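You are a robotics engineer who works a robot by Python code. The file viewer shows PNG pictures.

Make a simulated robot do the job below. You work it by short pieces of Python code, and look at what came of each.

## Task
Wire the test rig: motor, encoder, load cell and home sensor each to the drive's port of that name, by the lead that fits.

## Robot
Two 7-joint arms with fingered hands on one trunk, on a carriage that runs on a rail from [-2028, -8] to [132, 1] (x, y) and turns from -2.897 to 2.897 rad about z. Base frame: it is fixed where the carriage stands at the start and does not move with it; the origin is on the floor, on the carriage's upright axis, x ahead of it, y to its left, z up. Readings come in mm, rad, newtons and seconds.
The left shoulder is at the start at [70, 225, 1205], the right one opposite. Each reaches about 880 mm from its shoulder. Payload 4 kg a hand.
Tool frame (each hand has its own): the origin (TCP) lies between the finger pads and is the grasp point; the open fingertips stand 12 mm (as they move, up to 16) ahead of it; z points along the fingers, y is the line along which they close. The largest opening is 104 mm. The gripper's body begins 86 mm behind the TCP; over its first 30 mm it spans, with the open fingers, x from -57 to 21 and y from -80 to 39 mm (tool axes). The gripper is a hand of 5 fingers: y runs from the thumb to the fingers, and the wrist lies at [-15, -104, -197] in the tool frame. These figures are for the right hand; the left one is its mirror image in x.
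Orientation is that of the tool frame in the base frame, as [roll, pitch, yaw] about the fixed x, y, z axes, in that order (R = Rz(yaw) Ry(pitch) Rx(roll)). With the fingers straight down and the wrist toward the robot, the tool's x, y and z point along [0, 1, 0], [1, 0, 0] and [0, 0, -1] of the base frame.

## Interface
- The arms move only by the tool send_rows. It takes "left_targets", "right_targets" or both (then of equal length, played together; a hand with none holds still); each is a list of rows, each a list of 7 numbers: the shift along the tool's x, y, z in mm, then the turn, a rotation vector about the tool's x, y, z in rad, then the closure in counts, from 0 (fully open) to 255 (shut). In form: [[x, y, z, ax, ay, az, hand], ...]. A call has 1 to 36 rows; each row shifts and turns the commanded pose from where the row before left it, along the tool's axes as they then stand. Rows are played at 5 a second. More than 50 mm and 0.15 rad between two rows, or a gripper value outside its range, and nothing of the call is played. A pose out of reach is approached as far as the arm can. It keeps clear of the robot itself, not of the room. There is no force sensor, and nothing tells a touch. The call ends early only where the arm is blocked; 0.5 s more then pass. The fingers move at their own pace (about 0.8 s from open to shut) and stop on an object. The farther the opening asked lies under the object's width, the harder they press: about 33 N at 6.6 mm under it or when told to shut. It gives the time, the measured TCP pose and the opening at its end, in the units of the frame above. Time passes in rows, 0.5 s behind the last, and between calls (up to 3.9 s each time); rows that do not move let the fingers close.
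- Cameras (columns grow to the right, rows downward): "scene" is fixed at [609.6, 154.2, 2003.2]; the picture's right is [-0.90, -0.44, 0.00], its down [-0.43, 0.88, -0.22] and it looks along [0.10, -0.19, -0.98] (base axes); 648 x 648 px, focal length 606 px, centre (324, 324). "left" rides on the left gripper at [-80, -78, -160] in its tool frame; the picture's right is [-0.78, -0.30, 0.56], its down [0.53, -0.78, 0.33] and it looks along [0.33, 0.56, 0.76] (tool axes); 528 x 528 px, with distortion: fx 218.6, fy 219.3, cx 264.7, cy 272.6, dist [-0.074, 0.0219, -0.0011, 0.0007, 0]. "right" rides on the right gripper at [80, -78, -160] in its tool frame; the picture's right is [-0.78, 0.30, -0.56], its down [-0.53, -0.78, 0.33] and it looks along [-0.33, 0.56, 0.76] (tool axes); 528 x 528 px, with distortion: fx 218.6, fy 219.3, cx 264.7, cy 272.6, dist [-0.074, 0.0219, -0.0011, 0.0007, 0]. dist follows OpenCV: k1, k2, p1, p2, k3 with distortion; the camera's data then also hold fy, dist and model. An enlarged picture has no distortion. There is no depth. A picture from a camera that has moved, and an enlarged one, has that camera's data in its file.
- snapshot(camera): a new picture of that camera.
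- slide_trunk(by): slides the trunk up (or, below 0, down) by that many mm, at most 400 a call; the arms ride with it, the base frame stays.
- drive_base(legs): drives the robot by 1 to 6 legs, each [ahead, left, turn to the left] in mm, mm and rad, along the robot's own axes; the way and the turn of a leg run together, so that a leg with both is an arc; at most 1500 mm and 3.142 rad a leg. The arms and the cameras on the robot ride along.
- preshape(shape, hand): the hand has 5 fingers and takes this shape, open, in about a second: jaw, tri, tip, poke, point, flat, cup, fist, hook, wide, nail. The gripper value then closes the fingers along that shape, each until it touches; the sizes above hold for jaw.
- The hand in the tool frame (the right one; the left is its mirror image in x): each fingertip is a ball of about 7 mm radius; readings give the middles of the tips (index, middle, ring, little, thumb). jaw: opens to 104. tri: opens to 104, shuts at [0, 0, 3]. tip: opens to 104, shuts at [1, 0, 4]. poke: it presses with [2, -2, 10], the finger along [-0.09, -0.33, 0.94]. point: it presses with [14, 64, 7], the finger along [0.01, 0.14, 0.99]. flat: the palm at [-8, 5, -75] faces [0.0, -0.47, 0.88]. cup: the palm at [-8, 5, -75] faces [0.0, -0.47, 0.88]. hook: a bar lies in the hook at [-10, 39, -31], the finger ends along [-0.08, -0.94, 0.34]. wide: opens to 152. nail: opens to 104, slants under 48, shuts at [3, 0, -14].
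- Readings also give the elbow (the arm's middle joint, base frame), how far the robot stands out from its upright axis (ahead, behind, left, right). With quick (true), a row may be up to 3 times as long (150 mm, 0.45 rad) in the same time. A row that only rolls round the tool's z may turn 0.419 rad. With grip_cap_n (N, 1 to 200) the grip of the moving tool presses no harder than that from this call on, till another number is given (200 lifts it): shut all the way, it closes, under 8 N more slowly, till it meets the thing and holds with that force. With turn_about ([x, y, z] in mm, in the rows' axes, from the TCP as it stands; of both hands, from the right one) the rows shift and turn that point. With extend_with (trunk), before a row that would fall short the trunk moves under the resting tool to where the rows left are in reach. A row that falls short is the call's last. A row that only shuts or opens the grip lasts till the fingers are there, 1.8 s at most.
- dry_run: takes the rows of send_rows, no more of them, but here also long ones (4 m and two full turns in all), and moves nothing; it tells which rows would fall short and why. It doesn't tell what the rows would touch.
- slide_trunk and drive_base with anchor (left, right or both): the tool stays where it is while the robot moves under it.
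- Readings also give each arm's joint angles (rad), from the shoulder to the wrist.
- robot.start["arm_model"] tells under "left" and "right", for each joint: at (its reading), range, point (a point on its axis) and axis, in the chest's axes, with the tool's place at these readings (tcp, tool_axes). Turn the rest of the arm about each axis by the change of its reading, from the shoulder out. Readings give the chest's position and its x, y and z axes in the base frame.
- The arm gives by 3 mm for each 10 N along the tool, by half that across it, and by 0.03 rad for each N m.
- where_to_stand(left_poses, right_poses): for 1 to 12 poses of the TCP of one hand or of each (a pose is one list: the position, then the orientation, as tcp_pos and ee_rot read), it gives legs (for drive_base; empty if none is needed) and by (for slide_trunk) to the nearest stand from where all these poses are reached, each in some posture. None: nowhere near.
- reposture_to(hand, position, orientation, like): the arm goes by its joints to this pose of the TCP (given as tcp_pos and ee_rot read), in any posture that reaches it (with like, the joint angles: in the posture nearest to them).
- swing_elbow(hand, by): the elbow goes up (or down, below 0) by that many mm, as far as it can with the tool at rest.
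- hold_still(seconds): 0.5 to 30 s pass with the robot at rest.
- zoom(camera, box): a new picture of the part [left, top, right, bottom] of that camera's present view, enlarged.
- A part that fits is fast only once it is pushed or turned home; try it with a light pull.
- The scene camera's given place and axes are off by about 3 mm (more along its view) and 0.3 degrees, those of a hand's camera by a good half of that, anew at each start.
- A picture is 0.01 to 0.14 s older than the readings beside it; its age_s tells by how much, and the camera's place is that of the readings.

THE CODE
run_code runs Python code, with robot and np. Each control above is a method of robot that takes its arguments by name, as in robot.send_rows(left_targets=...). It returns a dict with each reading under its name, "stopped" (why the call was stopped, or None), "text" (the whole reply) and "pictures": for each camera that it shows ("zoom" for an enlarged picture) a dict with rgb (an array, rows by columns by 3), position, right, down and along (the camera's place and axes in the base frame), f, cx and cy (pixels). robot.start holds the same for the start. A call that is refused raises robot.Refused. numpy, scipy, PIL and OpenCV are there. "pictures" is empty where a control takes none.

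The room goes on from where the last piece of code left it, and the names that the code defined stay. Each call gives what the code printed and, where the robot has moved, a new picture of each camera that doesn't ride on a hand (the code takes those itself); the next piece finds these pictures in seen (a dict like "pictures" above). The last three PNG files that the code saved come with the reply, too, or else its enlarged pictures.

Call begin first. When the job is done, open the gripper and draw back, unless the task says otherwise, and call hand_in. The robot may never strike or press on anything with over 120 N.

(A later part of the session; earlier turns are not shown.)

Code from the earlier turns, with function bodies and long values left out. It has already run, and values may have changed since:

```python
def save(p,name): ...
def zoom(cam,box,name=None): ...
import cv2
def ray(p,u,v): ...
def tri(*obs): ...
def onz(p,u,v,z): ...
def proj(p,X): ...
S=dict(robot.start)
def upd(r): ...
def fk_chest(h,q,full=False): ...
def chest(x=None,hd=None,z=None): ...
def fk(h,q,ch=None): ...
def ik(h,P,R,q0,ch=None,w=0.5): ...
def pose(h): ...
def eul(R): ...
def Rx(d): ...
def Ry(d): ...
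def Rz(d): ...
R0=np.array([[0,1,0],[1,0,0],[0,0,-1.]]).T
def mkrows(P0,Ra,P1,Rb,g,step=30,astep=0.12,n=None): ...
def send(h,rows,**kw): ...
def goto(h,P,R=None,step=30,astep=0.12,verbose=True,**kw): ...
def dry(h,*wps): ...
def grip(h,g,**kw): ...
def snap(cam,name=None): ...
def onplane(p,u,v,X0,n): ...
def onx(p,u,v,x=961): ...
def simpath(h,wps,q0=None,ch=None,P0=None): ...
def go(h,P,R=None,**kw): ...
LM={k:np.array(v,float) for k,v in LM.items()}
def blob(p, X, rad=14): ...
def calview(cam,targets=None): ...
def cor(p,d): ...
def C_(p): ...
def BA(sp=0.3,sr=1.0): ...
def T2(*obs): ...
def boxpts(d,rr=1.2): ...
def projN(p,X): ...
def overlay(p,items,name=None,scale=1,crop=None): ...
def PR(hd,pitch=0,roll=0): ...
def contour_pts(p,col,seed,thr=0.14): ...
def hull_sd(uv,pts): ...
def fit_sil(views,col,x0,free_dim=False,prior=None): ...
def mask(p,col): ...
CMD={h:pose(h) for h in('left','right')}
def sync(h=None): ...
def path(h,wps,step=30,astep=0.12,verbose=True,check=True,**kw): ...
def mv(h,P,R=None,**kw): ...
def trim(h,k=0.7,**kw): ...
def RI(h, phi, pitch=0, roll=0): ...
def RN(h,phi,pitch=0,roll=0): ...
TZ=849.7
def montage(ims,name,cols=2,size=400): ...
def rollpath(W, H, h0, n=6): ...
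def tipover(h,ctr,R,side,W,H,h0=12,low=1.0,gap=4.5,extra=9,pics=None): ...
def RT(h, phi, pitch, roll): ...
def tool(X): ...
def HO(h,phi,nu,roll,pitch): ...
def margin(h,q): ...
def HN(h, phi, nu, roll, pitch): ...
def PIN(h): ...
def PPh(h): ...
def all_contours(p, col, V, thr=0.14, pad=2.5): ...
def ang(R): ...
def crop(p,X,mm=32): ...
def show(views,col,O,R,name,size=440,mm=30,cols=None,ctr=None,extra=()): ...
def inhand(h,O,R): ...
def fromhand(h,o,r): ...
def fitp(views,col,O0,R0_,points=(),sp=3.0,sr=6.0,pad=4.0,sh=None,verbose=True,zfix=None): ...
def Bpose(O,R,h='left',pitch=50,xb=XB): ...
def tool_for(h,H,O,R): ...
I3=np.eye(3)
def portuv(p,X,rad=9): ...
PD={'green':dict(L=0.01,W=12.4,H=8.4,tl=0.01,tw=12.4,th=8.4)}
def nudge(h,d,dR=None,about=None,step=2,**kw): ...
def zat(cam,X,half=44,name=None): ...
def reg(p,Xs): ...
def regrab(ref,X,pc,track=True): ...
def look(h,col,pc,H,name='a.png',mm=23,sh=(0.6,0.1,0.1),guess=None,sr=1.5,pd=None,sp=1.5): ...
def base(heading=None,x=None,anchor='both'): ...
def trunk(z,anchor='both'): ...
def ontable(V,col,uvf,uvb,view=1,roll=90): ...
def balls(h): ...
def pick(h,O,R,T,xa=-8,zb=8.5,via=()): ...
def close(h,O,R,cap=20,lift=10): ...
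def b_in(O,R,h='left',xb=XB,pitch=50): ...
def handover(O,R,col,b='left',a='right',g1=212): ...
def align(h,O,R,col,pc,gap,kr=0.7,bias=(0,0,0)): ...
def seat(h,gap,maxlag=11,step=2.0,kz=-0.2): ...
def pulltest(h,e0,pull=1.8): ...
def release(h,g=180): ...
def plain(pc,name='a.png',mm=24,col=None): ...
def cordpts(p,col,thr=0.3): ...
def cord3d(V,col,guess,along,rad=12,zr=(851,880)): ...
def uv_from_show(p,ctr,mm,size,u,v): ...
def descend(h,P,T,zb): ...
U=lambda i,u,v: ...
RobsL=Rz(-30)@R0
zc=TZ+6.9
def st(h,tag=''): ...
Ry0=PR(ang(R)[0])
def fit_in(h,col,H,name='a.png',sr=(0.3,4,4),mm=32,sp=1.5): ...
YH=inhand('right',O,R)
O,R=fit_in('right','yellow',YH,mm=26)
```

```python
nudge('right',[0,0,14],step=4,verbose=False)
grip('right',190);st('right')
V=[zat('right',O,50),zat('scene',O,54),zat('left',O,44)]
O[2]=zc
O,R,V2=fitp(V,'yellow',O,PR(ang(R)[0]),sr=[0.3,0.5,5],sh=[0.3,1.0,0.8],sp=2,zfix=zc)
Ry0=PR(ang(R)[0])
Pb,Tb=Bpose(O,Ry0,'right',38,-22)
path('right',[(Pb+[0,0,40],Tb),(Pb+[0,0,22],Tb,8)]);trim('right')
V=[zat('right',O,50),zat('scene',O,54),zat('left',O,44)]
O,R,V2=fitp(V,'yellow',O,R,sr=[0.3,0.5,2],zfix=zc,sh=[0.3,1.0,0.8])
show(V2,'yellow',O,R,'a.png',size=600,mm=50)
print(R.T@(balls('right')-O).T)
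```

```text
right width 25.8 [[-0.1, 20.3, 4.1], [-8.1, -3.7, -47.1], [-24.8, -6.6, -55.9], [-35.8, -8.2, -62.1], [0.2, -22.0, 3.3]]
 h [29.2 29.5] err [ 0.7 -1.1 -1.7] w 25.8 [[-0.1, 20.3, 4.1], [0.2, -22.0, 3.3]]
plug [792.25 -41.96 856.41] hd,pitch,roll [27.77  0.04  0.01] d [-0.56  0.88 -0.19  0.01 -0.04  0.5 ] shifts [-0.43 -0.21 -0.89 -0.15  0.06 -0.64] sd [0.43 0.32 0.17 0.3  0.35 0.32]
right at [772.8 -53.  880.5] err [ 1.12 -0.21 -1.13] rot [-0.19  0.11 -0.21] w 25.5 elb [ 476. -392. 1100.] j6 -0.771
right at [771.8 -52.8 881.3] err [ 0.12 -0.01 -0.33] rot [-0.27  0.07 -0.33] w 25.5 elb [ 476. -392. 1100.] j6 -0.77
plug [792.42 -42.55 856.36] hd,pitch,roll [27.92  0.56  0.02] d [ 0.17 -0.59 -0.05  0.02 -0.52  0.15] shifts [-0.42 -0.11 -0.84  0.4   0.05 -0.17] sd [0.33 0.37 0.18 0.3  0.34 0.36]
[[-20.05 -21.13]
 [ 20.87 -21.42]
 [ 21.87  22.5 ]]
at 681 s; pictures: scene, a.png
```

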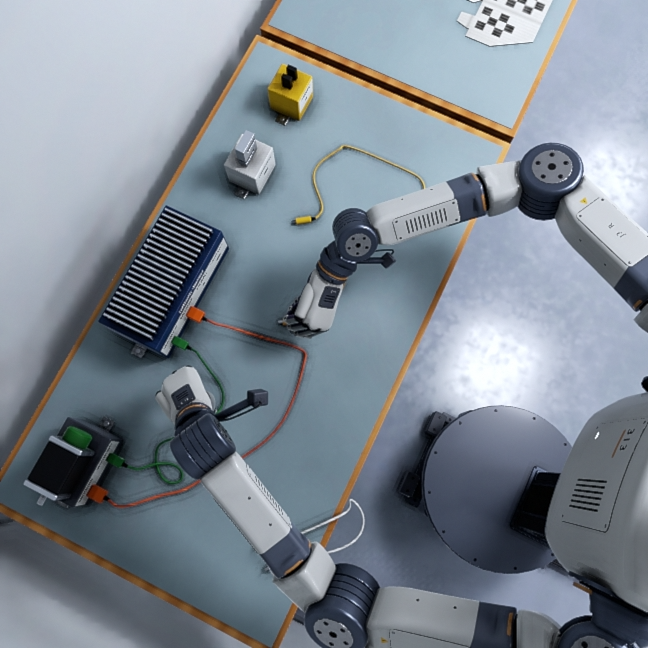

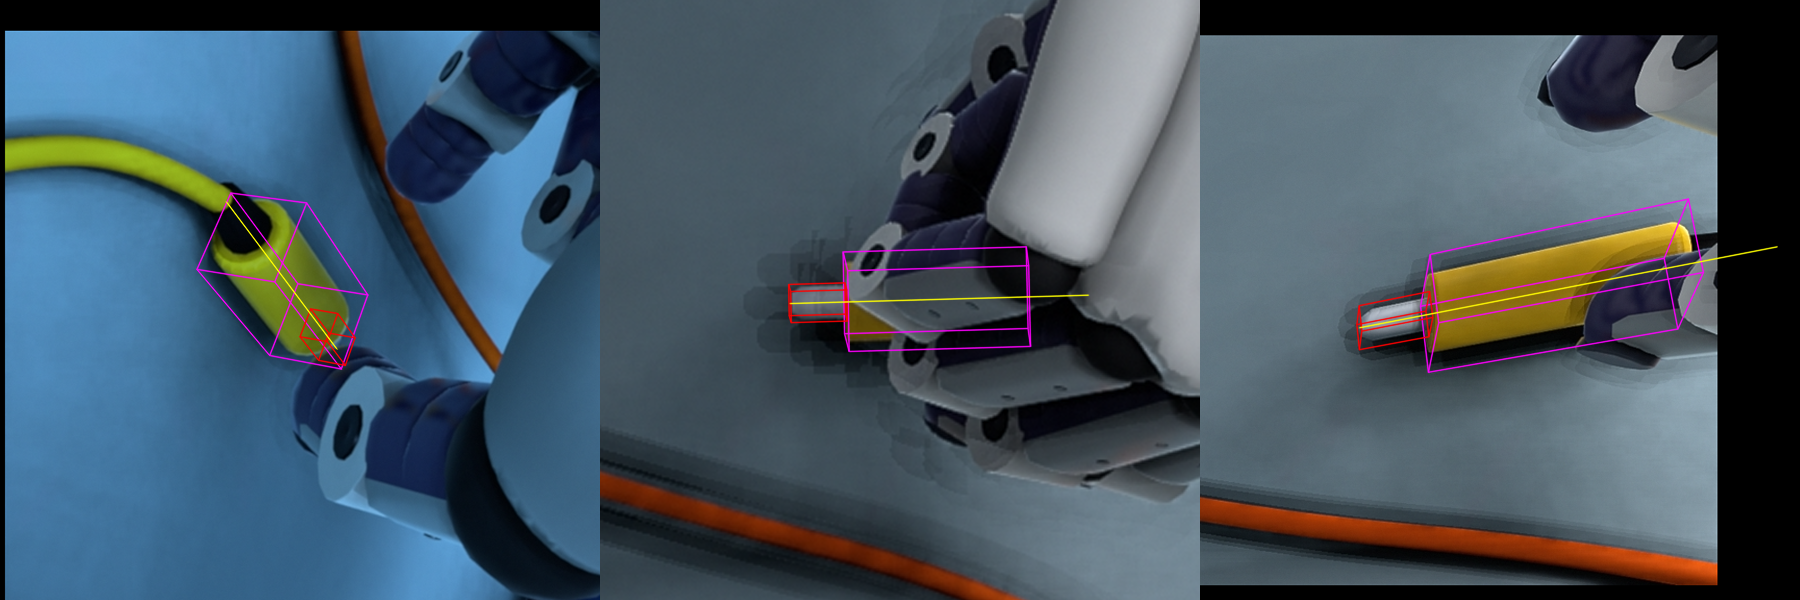

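```python
def softpick(h,O,Rp,xb,zb=7.9,gpre=210,cap=20):
    e=O+Rp@[xb,0,0]-balls(h).mean(0);e[2]=TZ+13-balls(h)[:,2].mean()
    nudge(h,e,step=3,verbose=False)
    grip(h,gpre,grip_cap_n=200)
    for i in range(7):
        e=O+Rp@[xb,0,0]-balls(h).mean(0);e[2]=TZ+zb-balls(h)[:,2].mean()
        if abs(e[2])<0.4 and np.abs(e[:2]).max()<1.2: break
        e[:2]*=0.6;e[2]=max(0.65*e[2],-2.2)
        nudge(h,e,step=0.8,verbose=False);st(h)
    grip(h,255,grip_cap_n=6);st(h,'6N')
    grip(h,255,grip_cap_n=cap);send(h,[[0,0,0,0,0,0,255]]*2);st(h,'cap')
    H=inhand(h,O,Rp);nudge(h,[0,0,6],step=1.5,verbose=False);send(h,[[0,0,0,0,0,0,255]]*5);st(h,'up');return H
Ry0=PR(ang(R)[0])
YH=softpick('right',O,Ry0,-22)
O,R=fit_in('right','yellow',YH,mm=28)
```

```text
right width 14.0 [[0.2, 11.9, 4.6], [-9.4, -2.6, -49.2], [-24.5, -7.2, -57.0], [-36.7, -8.1, -62.2], [-0.3, -15.1, 3.5]]
 h [ 8.8 11.3] err [-0.6 -0.3 -0.8] w 16.7 [[1.2, 15.9, 4.7], [-0.6, -16.4, 3.0]]
 h [ 8.1 10.6] err [-0.1  0.3 -0.1] w 16.7 [[1.2, 15.9, 4.7], [-0.6, -16.4, 3.0]]
 h [ 8.5 11.1] err [-0.5  0.5  1.3] w 16.7 [[1.2, 15.9, 4.7], [-0.6, -16.4, 3.0]]
 h [ 9.3 11. ] err [-1.1  0.   2.4] w 16.9 [[0.4, 16.3, 4.2], [-0.6, -16.4, 3.0]]
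 h [ 9.  11.3] err [-1.4  0.1  3.5] w 20.4 [[0.4, 16.3, 4.2], [-0.7, -15.5, 2.1]]
 h [ 9.5 10.9] err [-1.6  0.2  4.8] w 16.7 [[0.8, 11.9, 3.0], [-0.2, -14.2, 2.1]]
 h [ 9.1 10.5] err [-2.3 -0.6  6.6] w 11.8 [[0.9, 11.9, 3.9], [0.0, -13.9, 2.8]]
right width 12.8 [[1.7, 10.0, 2.7], [-8.2, -4.6, -54.1], [-24.4, -5.9, -60.7], [-36.5, -5.5, -67.1], [-0.6, -11.7, 2.1]]
6N h [ 8.7 10.6] err [-1.5  0.1  5.8] w 12.8 [[1.7, 10.0, 2.7], [-0.6, -11.7, 2.1]]
right width 10.1 [[1.0, 10.2, 2.8], [-8.2, -1.9, -58.1], [-25.8, -4.7, -65.4], [-36.9, -6.5, -70.4], [0.6, -11.1, 2.2]]
cap h [9.2 9.9] err [-1.4  0.4  5.9] w 10.2 [[1.0, 10.2, 2.8], [0.6, -11.1, 2.2]]
up h [ 9.6 10.7] err [-1.3 -1.2  0.6] w 11.0 [[1.0, 10.1, 3.1], [0.5, -12.0, 2.2]]
plug [792.58 -42.34 855.04] hd,pitch,roll [26.26 -0.18 -0.1 ] d [ 0.07  1.86 -1.86  0.   -0.22 -1.59] shifts [-0.04 -0.18 -0.84  0.26  0.08 -0.98] sd [0.29 0.42 0.35 0.3  0.48 0.42]
balls in plug frame [[-23.4, 8.7, 4.2], [-23.1, -13.4, 5.2]] w 11.0
at 693 s; pictures: scene, a.png
```

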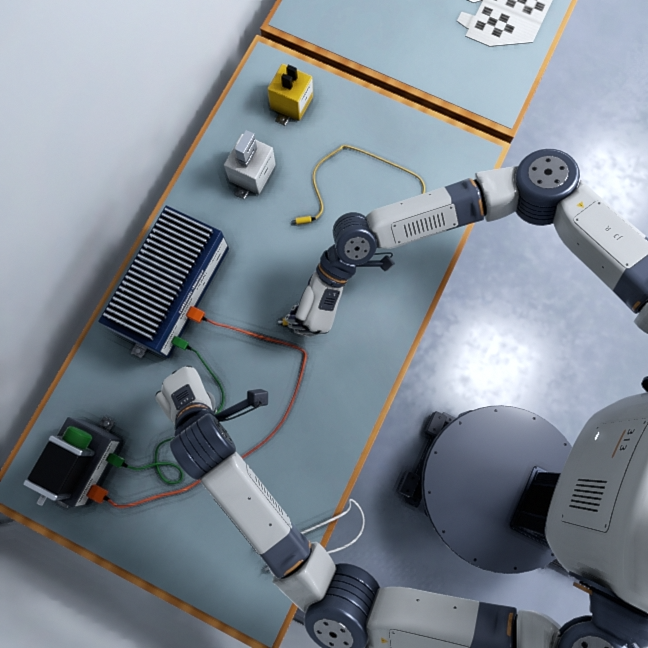

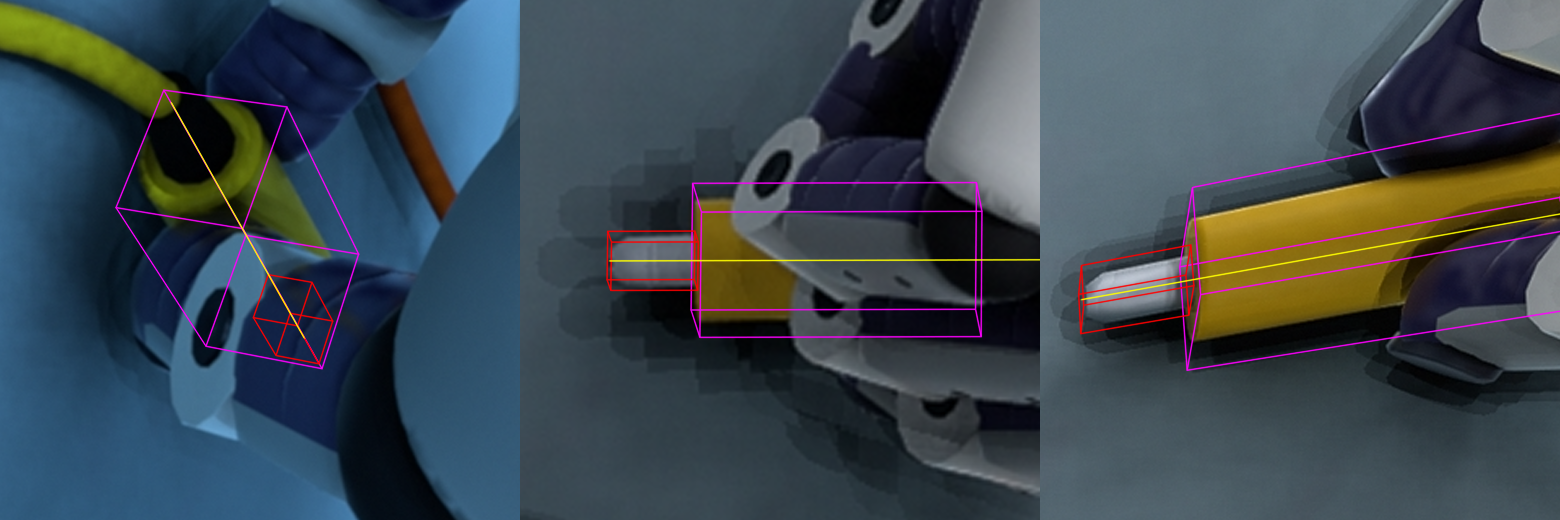

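```python
def softpick(h,O,Rp,xb,zb=9.3,gpre=206,cap=20):
    e=O+Rp@[xb,0,0]-balls(h).mean(0);e[2]=TZ+14-balls(h)[:,2].mean()
    nudge(h,e,step=3,verbose=False)
    grip(h,gpre,grip_cap_n=200);e0=(pose(h)[0]-CMD[h][0])[2]
    for i in range(6):
        e=O+Rp@[xb,0,0]-balls(h).mean(0);e[2]=TZ+zb-balls(h)[:,2].mean()
        if (abs(e[2])<0.4 and np.abs(e[:2]).max()<1.2) or (pose(h)[0]-CMD[h][0])[2]-e0>1.8: break
        e[:2]*=0.6;e[2]=max(0.65*e[2],-2.0)
        nudge(h,e,step=0.8,verbose=False);st(h)
    grip(h,255,grip_cap_n=6);st(h,'6N')
    grip(h,255,grip_cap_n=cap);send(h,[[0,0,0,0,0,0,255]]*2);st(h,'cap')
    H=inhand(h,O,Rp);nudge(h,[0,0,8],step=1.5,verbose=False);send(h,[[0,0,0,0,0,0,255]]*5);st(h,'up');return H
YH=inhand('right',O,R)
nudge('right',[0,0,7],step=1.5,verbose=False);send('right',[[0,0,0,0,0,0,255]]*10);st('right')
O,R=fit_in('right','yellow',YH,mm=28);YH=inhand('right',O,R)
```

```text
h [15.9 16. ] err [-0.3 -0.8 -0.1] w 11.0 [[1.0, 10.1, 3.1], [1.7, -12.4, 2.5]]
plug [793.77 -43.5  859.97] hd,pitch,roll [25.29 -1.26 -0.11] d [ 0.19 -1.56 -1.37 -0.    1.08 -0.96] shifts [-0.07 -0.   -0.55  0.46  0.65 -1.02] sd [0.32 0.43 0.36 0.3  0.44 0.42]
balls in plug frame [[-23.2, 9.8, 5.2], [-23.3, -12.8, 5.2]] w 11.0
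at 697 s; pictures: scene, a.png
```

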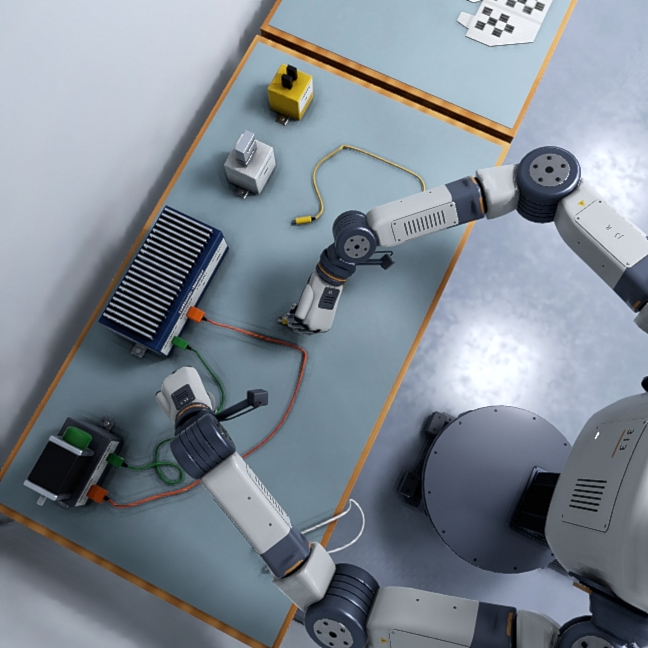

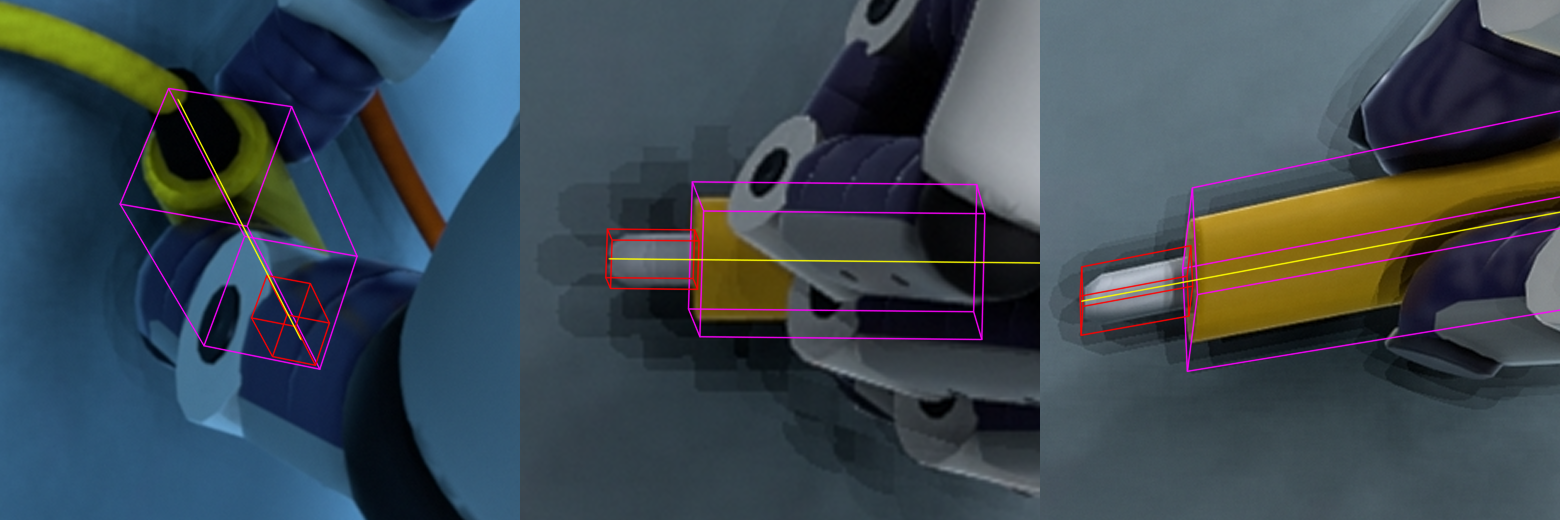

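```python
PD['yellow']={'L':0.01,'W':5.8,'H':5.8,'tl':0.01,'tw':5.8,'th':5.8}
pc=LM['d_home'].copy()
path('left',[([868,190,945],RobsL)])
Pi,Ti=tool_for('right',YH,pc+[-30,0,-1],I3)
P,T=CMD['right']
path('right',[(P+[10,0,18],T,6),(Pi+[-40,0,0],Ti,12),(Pi,Ti,8)],astep=0.06);trim('right')
O,R=fromhand('right',*YH)
za,zb_=zat('scene',O,54),zat('left',O,44)
show([za,zb_],'yellow',O,R,'a.png',size=700,mm=36,ctr=pc+[-18,0,0],extra=[(pc,I3,PD['yellow'])]);st('right')
```

```text
left at [869.2 190.1 945.1] err [1.2 0.1 0.1] rot [-0.05  0.14 -0.24] w 36.9 elb [ 490.  341. 1052.] j6 -1.262
right at [901.8 -35.  897.5] err [-0.86  0.76  0.45] rot [ 0.26 -0.04 -0.06] w 10.4 elb [ 517. -300. 1114.] j6 -0.59
right at [902.3 -37.3 896.5] err [-0.36 -1.54 -0.55] rot [-0.18 -0.4   0.03] w 10.4 elb [ 516. -299. 1112.] j6 -0.586
 h [43.7 45.3] err [-0.4 -1.5 -0.5] w 10.4 [[1.0, 10.1, 3.1], [-0.3, -11.7, 2.2]]
at 702 s; pictures: scene, a.png
```

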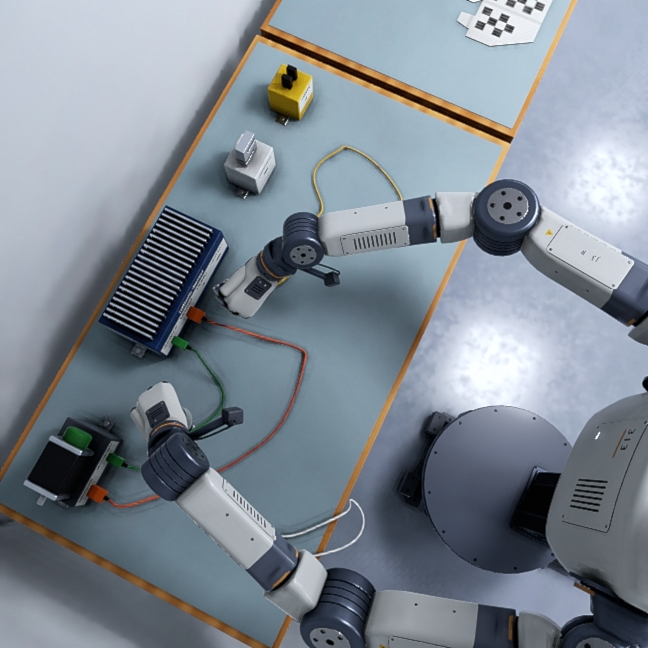

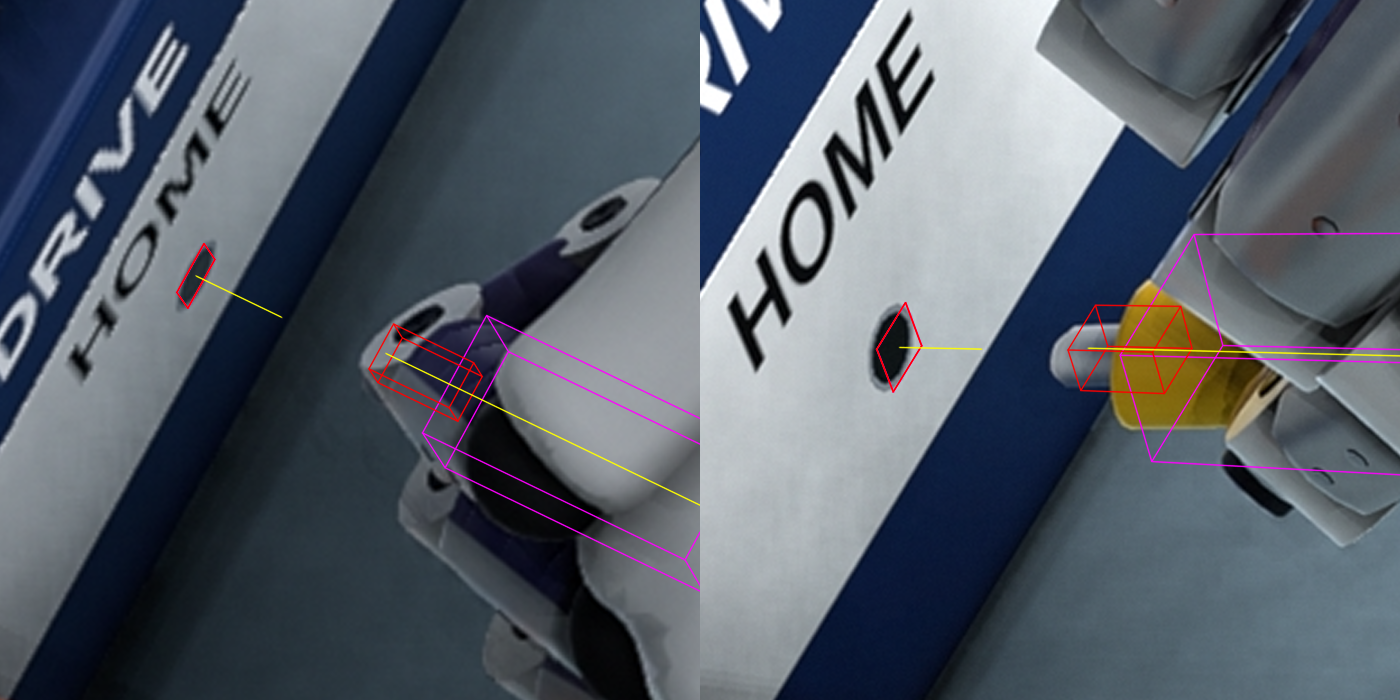

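```python
def unroll(R): a=ang(R);return PR(a[0],a[1],0)
O,R=fromhand('right',*YH)
P,T=CMD['right'];dR=Rx(25)
print(simpath('right',[(O+dR@(P-O),dR@T),(O+dR@(P-O)+[35,0,0],dR@T)]))
path('right',[(O+Rx(a)@(P-O),Rx(a)@T) for a in(8,16,25)],astep=0.05);trim('right')
O,R=fromhand('right',*YH);R=unroll(R);YH=inhand('right',O,R)
za,zb_,zr=zat('scene',O,54),zat('left',O,44),zat('right',O,50)
show([za,zb_,zr],'yellow',O,R,'a.png',size=620,mm=36,ctr=pc+[-18,0,0],extra=[(pc,I3,PD['yellow'])]);st('right')
```

```text
{'err': np.float64(0.6), 'elb_ymax': -216, 'elb_zmin': 1041, 'wr_ymax': -179, 'elb': array([ 517.77, -215.51, 1079.7 ]), 'q': array([ 1.28,  0.02, -1.06,  0.12,  2.4 , -0.92, -2.29])}
right at [904.1 -40.1 895.5] err [ 1.44 -0.6  -1.24] rot [-0.5  -0.19 -0.01] w 10.9 elb [ 492. -311. 1042.] j6 -0.665
right at [902.1 -40.  897.1] err [-0.56 -0.5   0.36] rot [ 0.02  0.07 -0.05] w 10.9 elb [ 498. -310. 1041.] j6 -0.663
 h [48.9 41.1] err [-0.6 -0.5  0.4] w 10.9 [[1.0, 10.1, 3.1], [-0.3, -11.7, 2.2]]
at 705 s; pictures: scene, a.png
```

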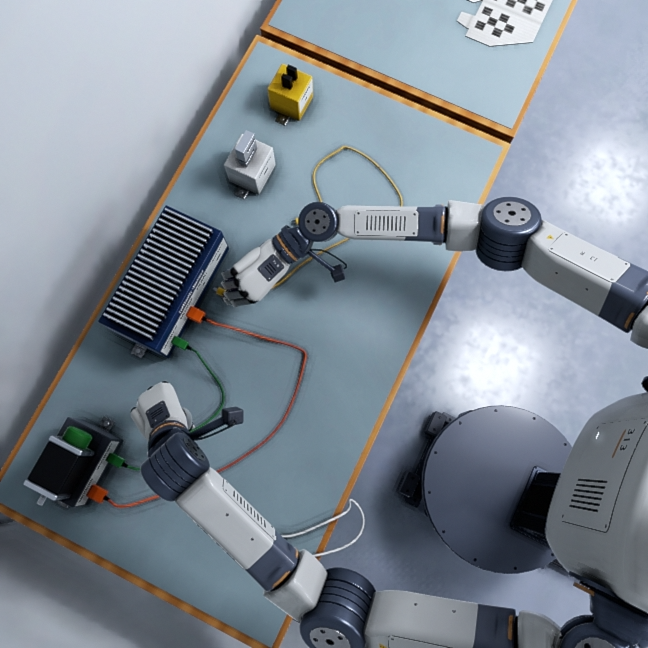

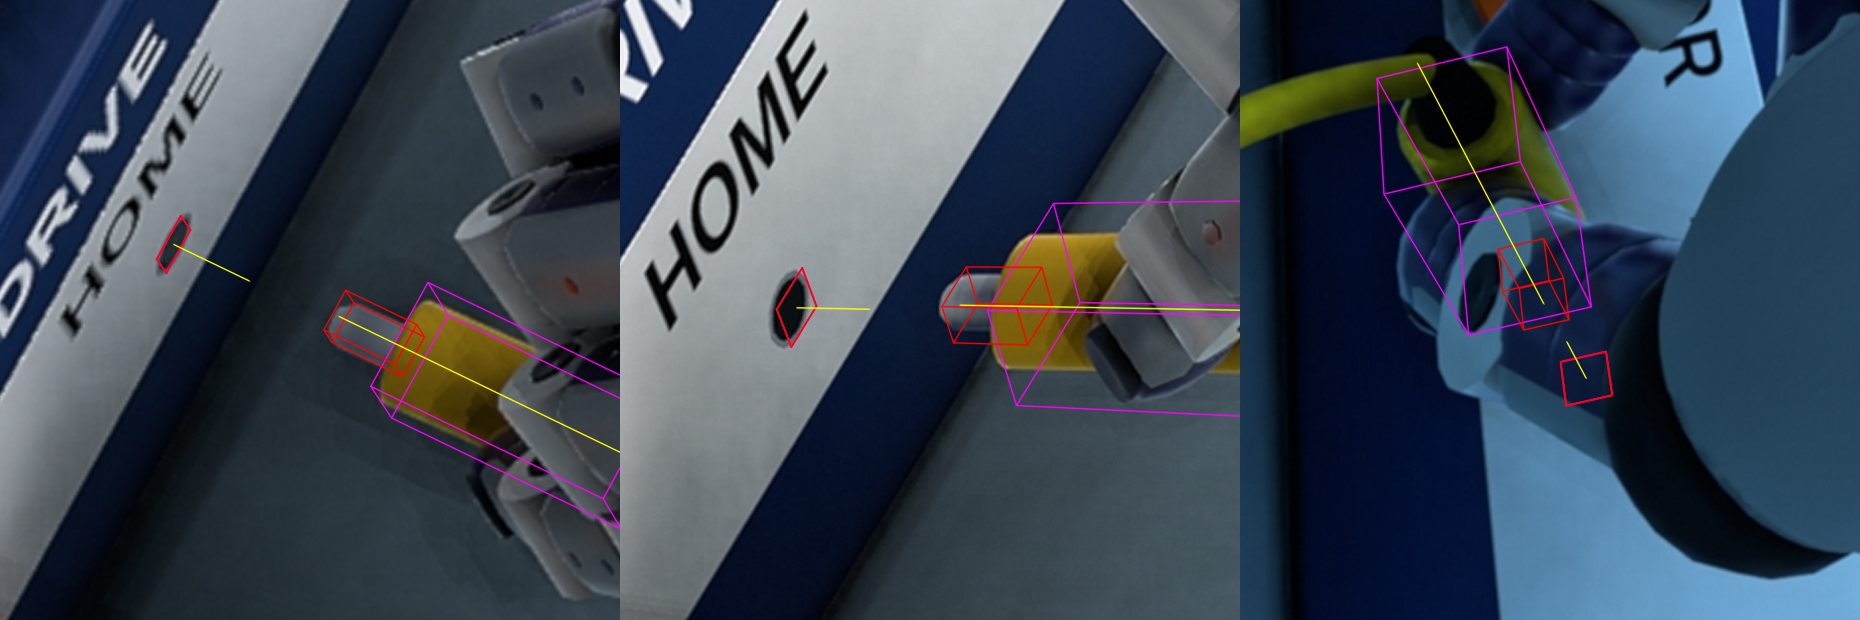

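```python
base(12)
P,T=CMD['right'];s=simpath('right',[(P+[36,0,0],T)]);print(s,margin('right',s['q']))
O,R=fromhand('right',*YH)
REF=[reg(zat('scene',O,54),[pc]),reg(zat('left',O,44),[pc])]
O,R,V2=look('right','yellow',pc,YH,sr=[0.3,2,2])
```

```text
base [116.0, 1.8, 0.211] chest [119.5, 0.2, 1164.3] elbows [471.3, 293.9, 1098.5] [512.6, -357.4, 1044.3] tcp [869.4, 187.2, 945.8] [902.2, -41.3, 898.1]
{'err': np.float64(0.0), 'elb_ymax': -320, 'elb_zmin': 1043, 'wr_ymax': -209, 'elb': array([ 532.12, -319.64, 1044.21]), 'q': array([ 1.12,  0.59, -1.13,  0.85,  2.4 , -0.64, -2.01])} [1.85 0.99 1.43 0.82 0.47 1.36 0.99]
 reg scene [-0.02  0.05] mm; area mm2 9.3
 reg left [-0.91  0.99] mm; area mm2 24.0
 drift px [ 0.01 -0.  ] score 1.0
plug [926.07 -37.17 891.18] hd,pitch,roll [ 1.6  -0.07 -0.02] d [-0.11  0.24  0.37 -0.01  0.06  1.42] shifts [-0.44  0.12  0.02  0.03 -0.02 -0.04] sd [0.15 0.16 0.26 0.3  0.37 0.43]
tip-port [-21.29  -1.53   1.33] face gap 30.58 in hand [-13.48  -0.16  21.28]
at 708 s; pictures: scene, a.png
```

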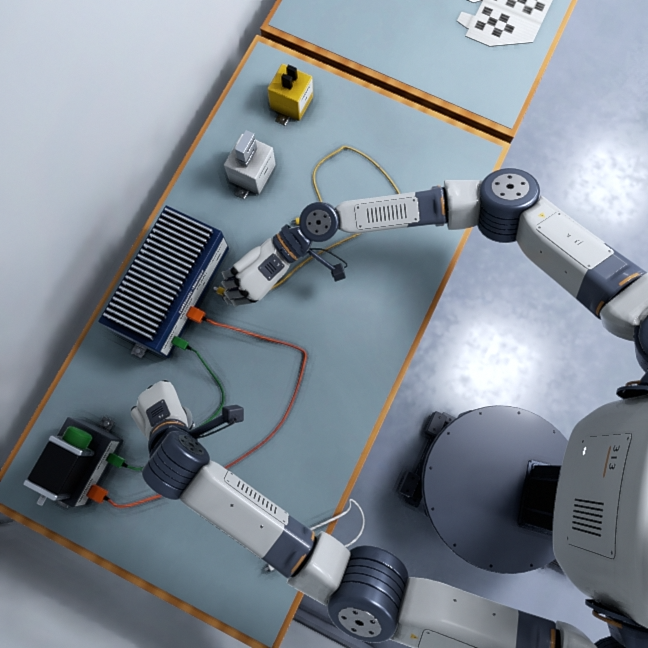

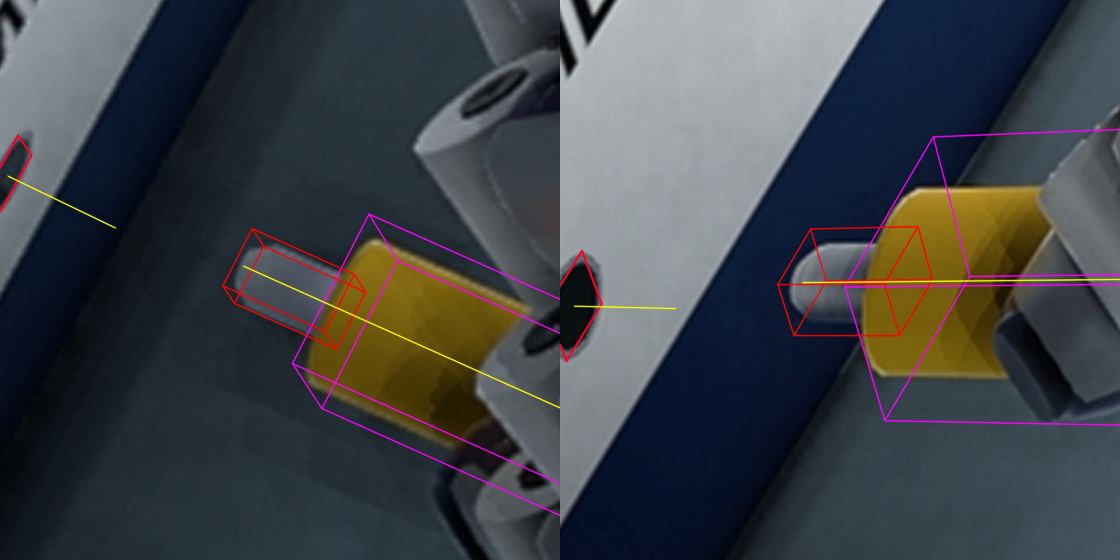

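```python
R=unroll(R);YH=inhand('right',O,R)
align('right',O,R,'yellow',pc,3.5,kr=0.8)
O,R,V2=look('right','yellow',pc,YH,sr=[0.3,1.5,1.5])
```

```text
right at [919.7 -37.5 896.3] err [-0.19  1.53 -0.44] rot [ 0.08  0.15 -0.18] w 10.9 elb [ 520. -342. 1043.] j6 -0.534
 drift px [ 0.82 -0.57] score 0.986
plug [943.83 -34.71 889.34] hd,pitch,roll [ 0.98 -0.41  0.08] d [ 0.18 -0.74 -0.01 -0.    0.24  0.84] shifts [-0.58 -0.05 -0.01  0.02  0.01 -0.03] sd [0.16 0.15 0.24 0.3  0.36 0.43]
tip-port [-3.52  0.83 -0.57] face gap 12.82 in hand [-13.8   -0.84  21.16]
at 710 s; pictures: scene, a.png
```

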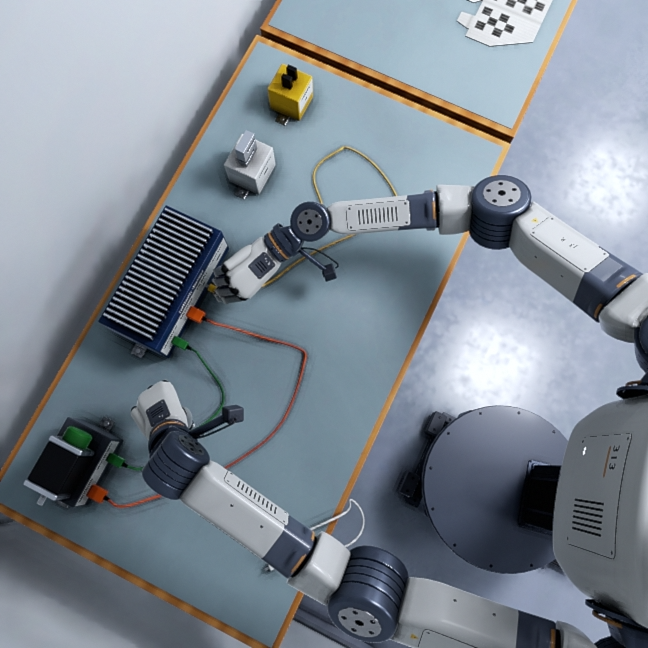

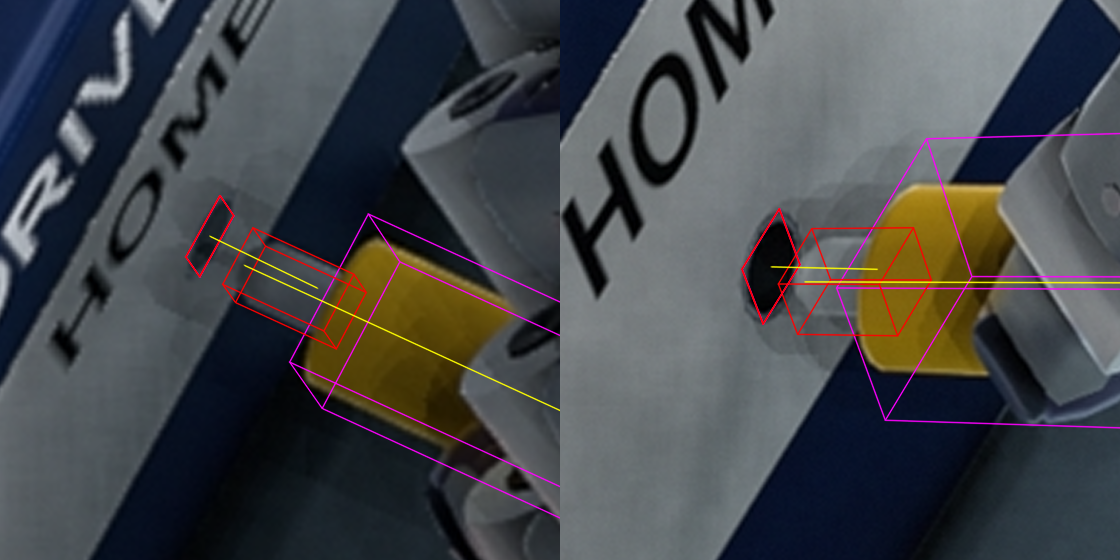

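```python
R=unroll(R);YH=inhand('right',O,R)
align('right',O,R,'yellow',pc,1.0,kr=0.6,bias=(0,0.1,-0.1))
O,R,V2=look('right','yellow',pc,YH,sr=[0.3,1.5,1.5])
```

```text
right at [922.2 -38.6 896.2] err [-0.13  0.82 -0.86] rot [ 0.21 -0.08 -0.02] w 10.9 elb [ 521. -343. 1039.] j6 -0.525
 drift px [ 0.9  -1.05] score 0.992
plug [945.94 -35.93 890.26] hd,pitch,roll [-0.42  0.49  0.12] d [-0.47  0.05  0.82 -0.01 -0.42 -0.97] shifts [-0.78 -1.   -0.01 -0.02  0.   -0.02] sd [0.15 0.15 0.24 0.3  0.34 0.4 ]
tip-port [-1.41 -0.61  0.5 ] face gap 10.71 in hand [-13.91  -0.44  20.3 ]
at 711 s; pictures: scene, a.png
```

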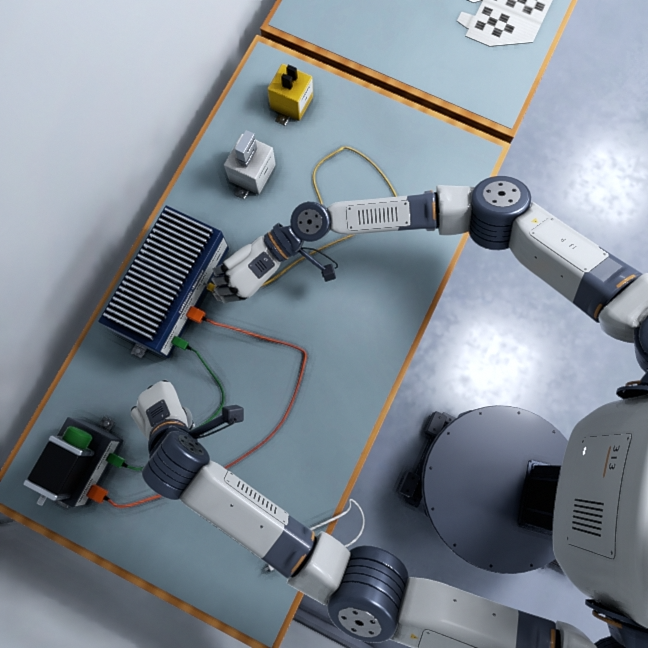

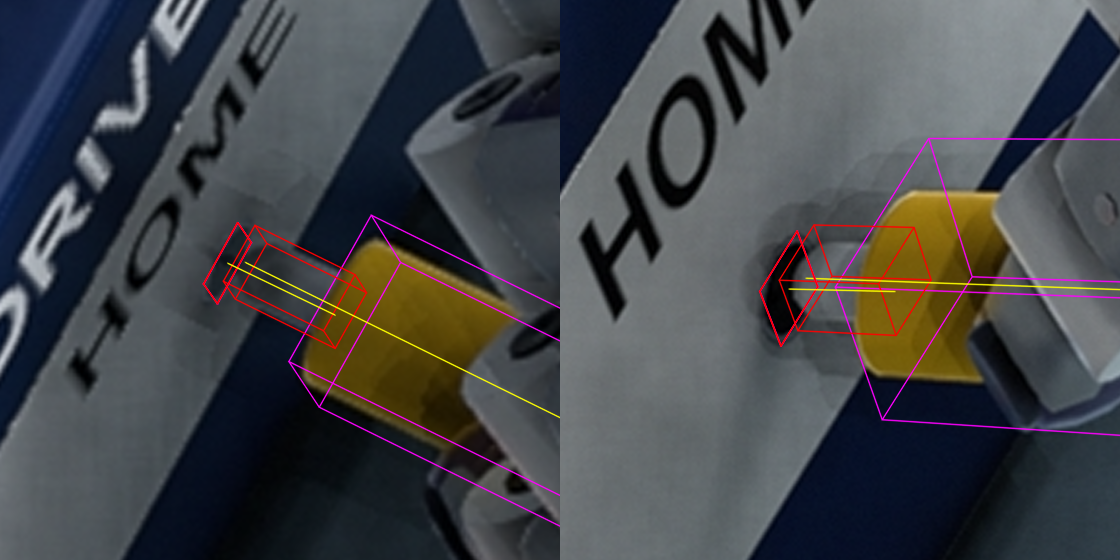

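```python
R=unroll(R);YH=inhand('right',O,R)
nudge('right',[5,0.4,-0.35],step=1.0)
O,R,V2=look('right','yellow',pc,YH,sr=[0.3,1.5,1.5]);st('right')
```

```text
right at [927.  -38.7 896.3] err [-0.33  0.32 -0.41] rot [ 0.21 -0.08 -0.02] w 0.1 elb [ 522. -336. 1039.] j6 -0.543
 drift px [ 0.8  -0.57] score 0.975
plug [950.74 -36.03 890.36] hd,pitch,roll [-0.42  0.49 -0.  ] d [0. 0. 0. 0. 0. 0.] shifts [0. 0. 0. 0. 0. 0.] sd [1.5 1.5 1.5 0.3 1.5 1.5]
tip-port [ 3.39 -0.71  0.6 ] face gap 5.91 in hand [-13.91  -0.44  20.3 ]
 h [43.8 43. ] err [-0.3  0.3 -0.4] w 0.1 [[1.8, 3.8, 4.9], [-0.5, -5.4, 2.3]]
at 713 s; pictures: scene, a.png
```

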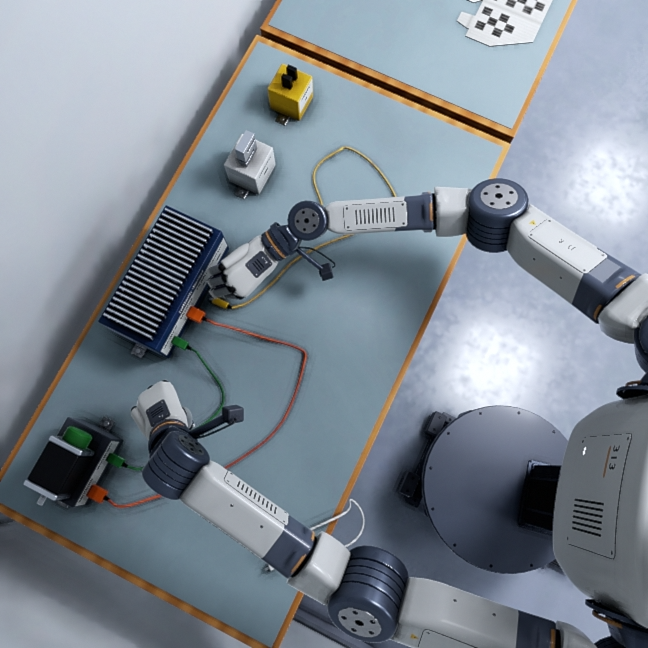

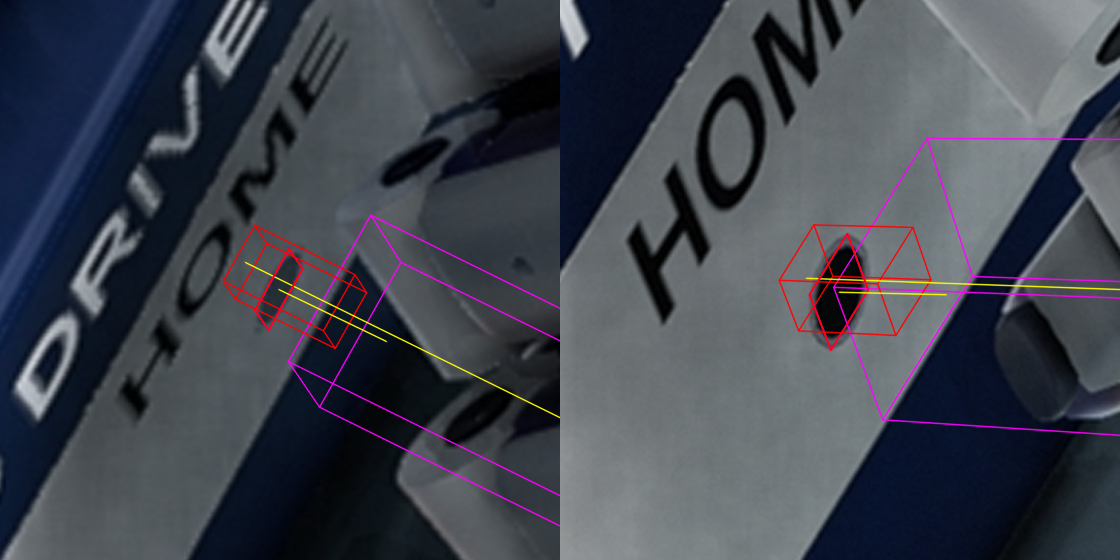

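```python
P,T=CMD['right']
path('right',[(P+[-25,0,15],T,8),(P+[-70,0,70],T,20)])
grip('right',222,grip_cap_n=200)
path('left',[([820,200,1000],Rz(-75)@R0)])
path('right',[([800,-30,1010],R0)])
def prof(h,o,name):
    P,T=pose(h);X=P+T@[0,0,-20]
    V=[zat(o,X,70),zat(h,X,80)];ims=[]
    for p in V:
        q=C_(p);im=np.ascontiguousarray(p['rgb']).copy()
        k=900/im.shape[0];im=cv2.resize(im,(900,900),interpolation=cv2.INTER_CUBIC)
        s=1 if h=='right' else -1
        for z in range(-50,21,10):
            u=projN(q,[P+T@[s*1,y,z] for y in(-40,40)])*k;cv2.line(im,tuple(u[0].astype(int)),tuple(u[1].astype(int)),(255,255,0) if z==0 else(255,0,255),1)
        for y in range(-40,41,10):
            u=projN(q,[P+T@[s*1,y,z] for z in(-50,20)])*k;cv2.line(im,tuple(u[0].astype(int)),tuple(u[1].astype(int)),(255,255,0) if y==0 else(255,0,255),1)
        for b in balls(h): cv2.circle(im,tuple((projN(q,[b])[0]*k).astype(int)),4,(255,0,0),-1)
        ims.append(im)
    montage(ims,name,2,900)
prof('right','left','a.png')
```

```text
right at [856.7 -38.9 965.2] err [-0.63  0.12 -1.51] rot [ 0.21 -0.08 -0.02] w 0.1 elb [ 501. -410. 1100.] j6 -0.312
right width 12.1 [[0.9, 13.1, 4.2], [-9.0, -3.4, -45.9], [-24.7, -6.7, -56.5], [-37.2, -8.1, -61.7], [0.6, -14.4, 3.0]]
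Traceback (most recent call last):
  File "code161", line 5, in <module>
    path('left',[([820,200,1000],Rz(-75)@R0)])
    ~~~~^^^^^^^^^^^^^^^^^^^^^^^^^^^^^^^^^^^^^^
  File "code21", line 13, in path
    if s['err']>3 or s['elb_ymax']>505 or s['wr_ymax']>510 or s['elb_zmin']<960: raise Exception('unsafe/unreachable %s'%s)
                                                                                 ^^^^^^^^^^^^^^^^^^^^^^^^^^^^^^^^^^^^^^^^^^
Exception: unsafe/unreachable {'err': np.float64(6.5), 'elb_ymax': 293, 'elb_zmin': 1111, 'wr_ymax': 304, 'elb': array([ 479.34,  269.89, 1181.57]), 'q': array([ 1.57, -0.07, -0.66,  0.12,  1.29, -1.51, -1.36])}
at 716 s; pictures: scene
```

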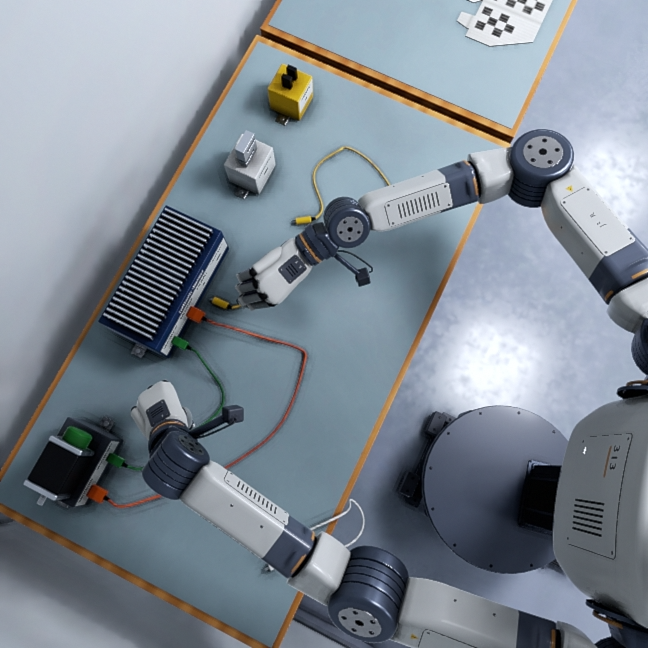

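```python
path('left',[([760,200,1000],Rz(-60)@R0)])
path('right',[([790,-30,1000],RT('right',121,30,0))])
def prof(h,o,name):
    P,T=pose(h);X=P+T@[0,0,-20]
    V=[zat(o,X,44),zat(h,X,70)];ims=[]
    for p in V:
        q=C_(p);im=np.ascontiguousarray(p['rgb']).copy()
        k=900/im.shape[0];im=cv2.resize(im,(900,900),interpolation=cv2.INTER_CUBIC)
        s=1 if h=='right' else -1
        for z in range(-50,21,10):
            u=projN(q,[P+T@[s*1,y,z] for y in(-40,40)])*k;cv2.line(im,tuple(u[0].astype(int)),tuple(u[1].astype(int)),(255,255,0) if z==0 else(255,0,255),1)
        for y in range(-40,41,10):
            u=projN(q,[P+T@[s*1,y,z] for z in(-50,20)])*k;cv2.line(im,tuple(u[0].astype(int)),tuple(u[1].astype(int)),(255,255,0) if y==0 else(255,0,255),1)
        for b in balls(h): cv2.circle(im,tuple((projN(q,[b])[0]*k).astype(int)),4,(255,0,0),-1)
        ims.append(im)
    montage(ims,name,2,900)
prof('right','left','a.png')
upd(robot.preshape(shape='tri',hand='right'));grip('right',222);prof('right','left','b.png')
```

```text
left at [758.7 200.6 999.2] err [-1.3  0.6 -0.8] rot [ 0.13 -0.52 -0.03] w 36.9 elb [ 435.  370. 1061.] j6 -1.546
right at [789.7 -28.9 997.7] err [-0.3  1.1 -2.3] rot [-0.17 -0.01 -0.12] w 12.5 elb [ 515. -377. 1239.] j6 -0.604
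right width 12.4 [[9.2, 13.9, 3.6], [-8.6, 13.5, 3.8], [-24.7, -6.7, -56.5], [-35.9, -7.8, -61.8], [-0.5, -13.1, 3.7]]
at 724 s; pictures: scene, a.png, b.png
```

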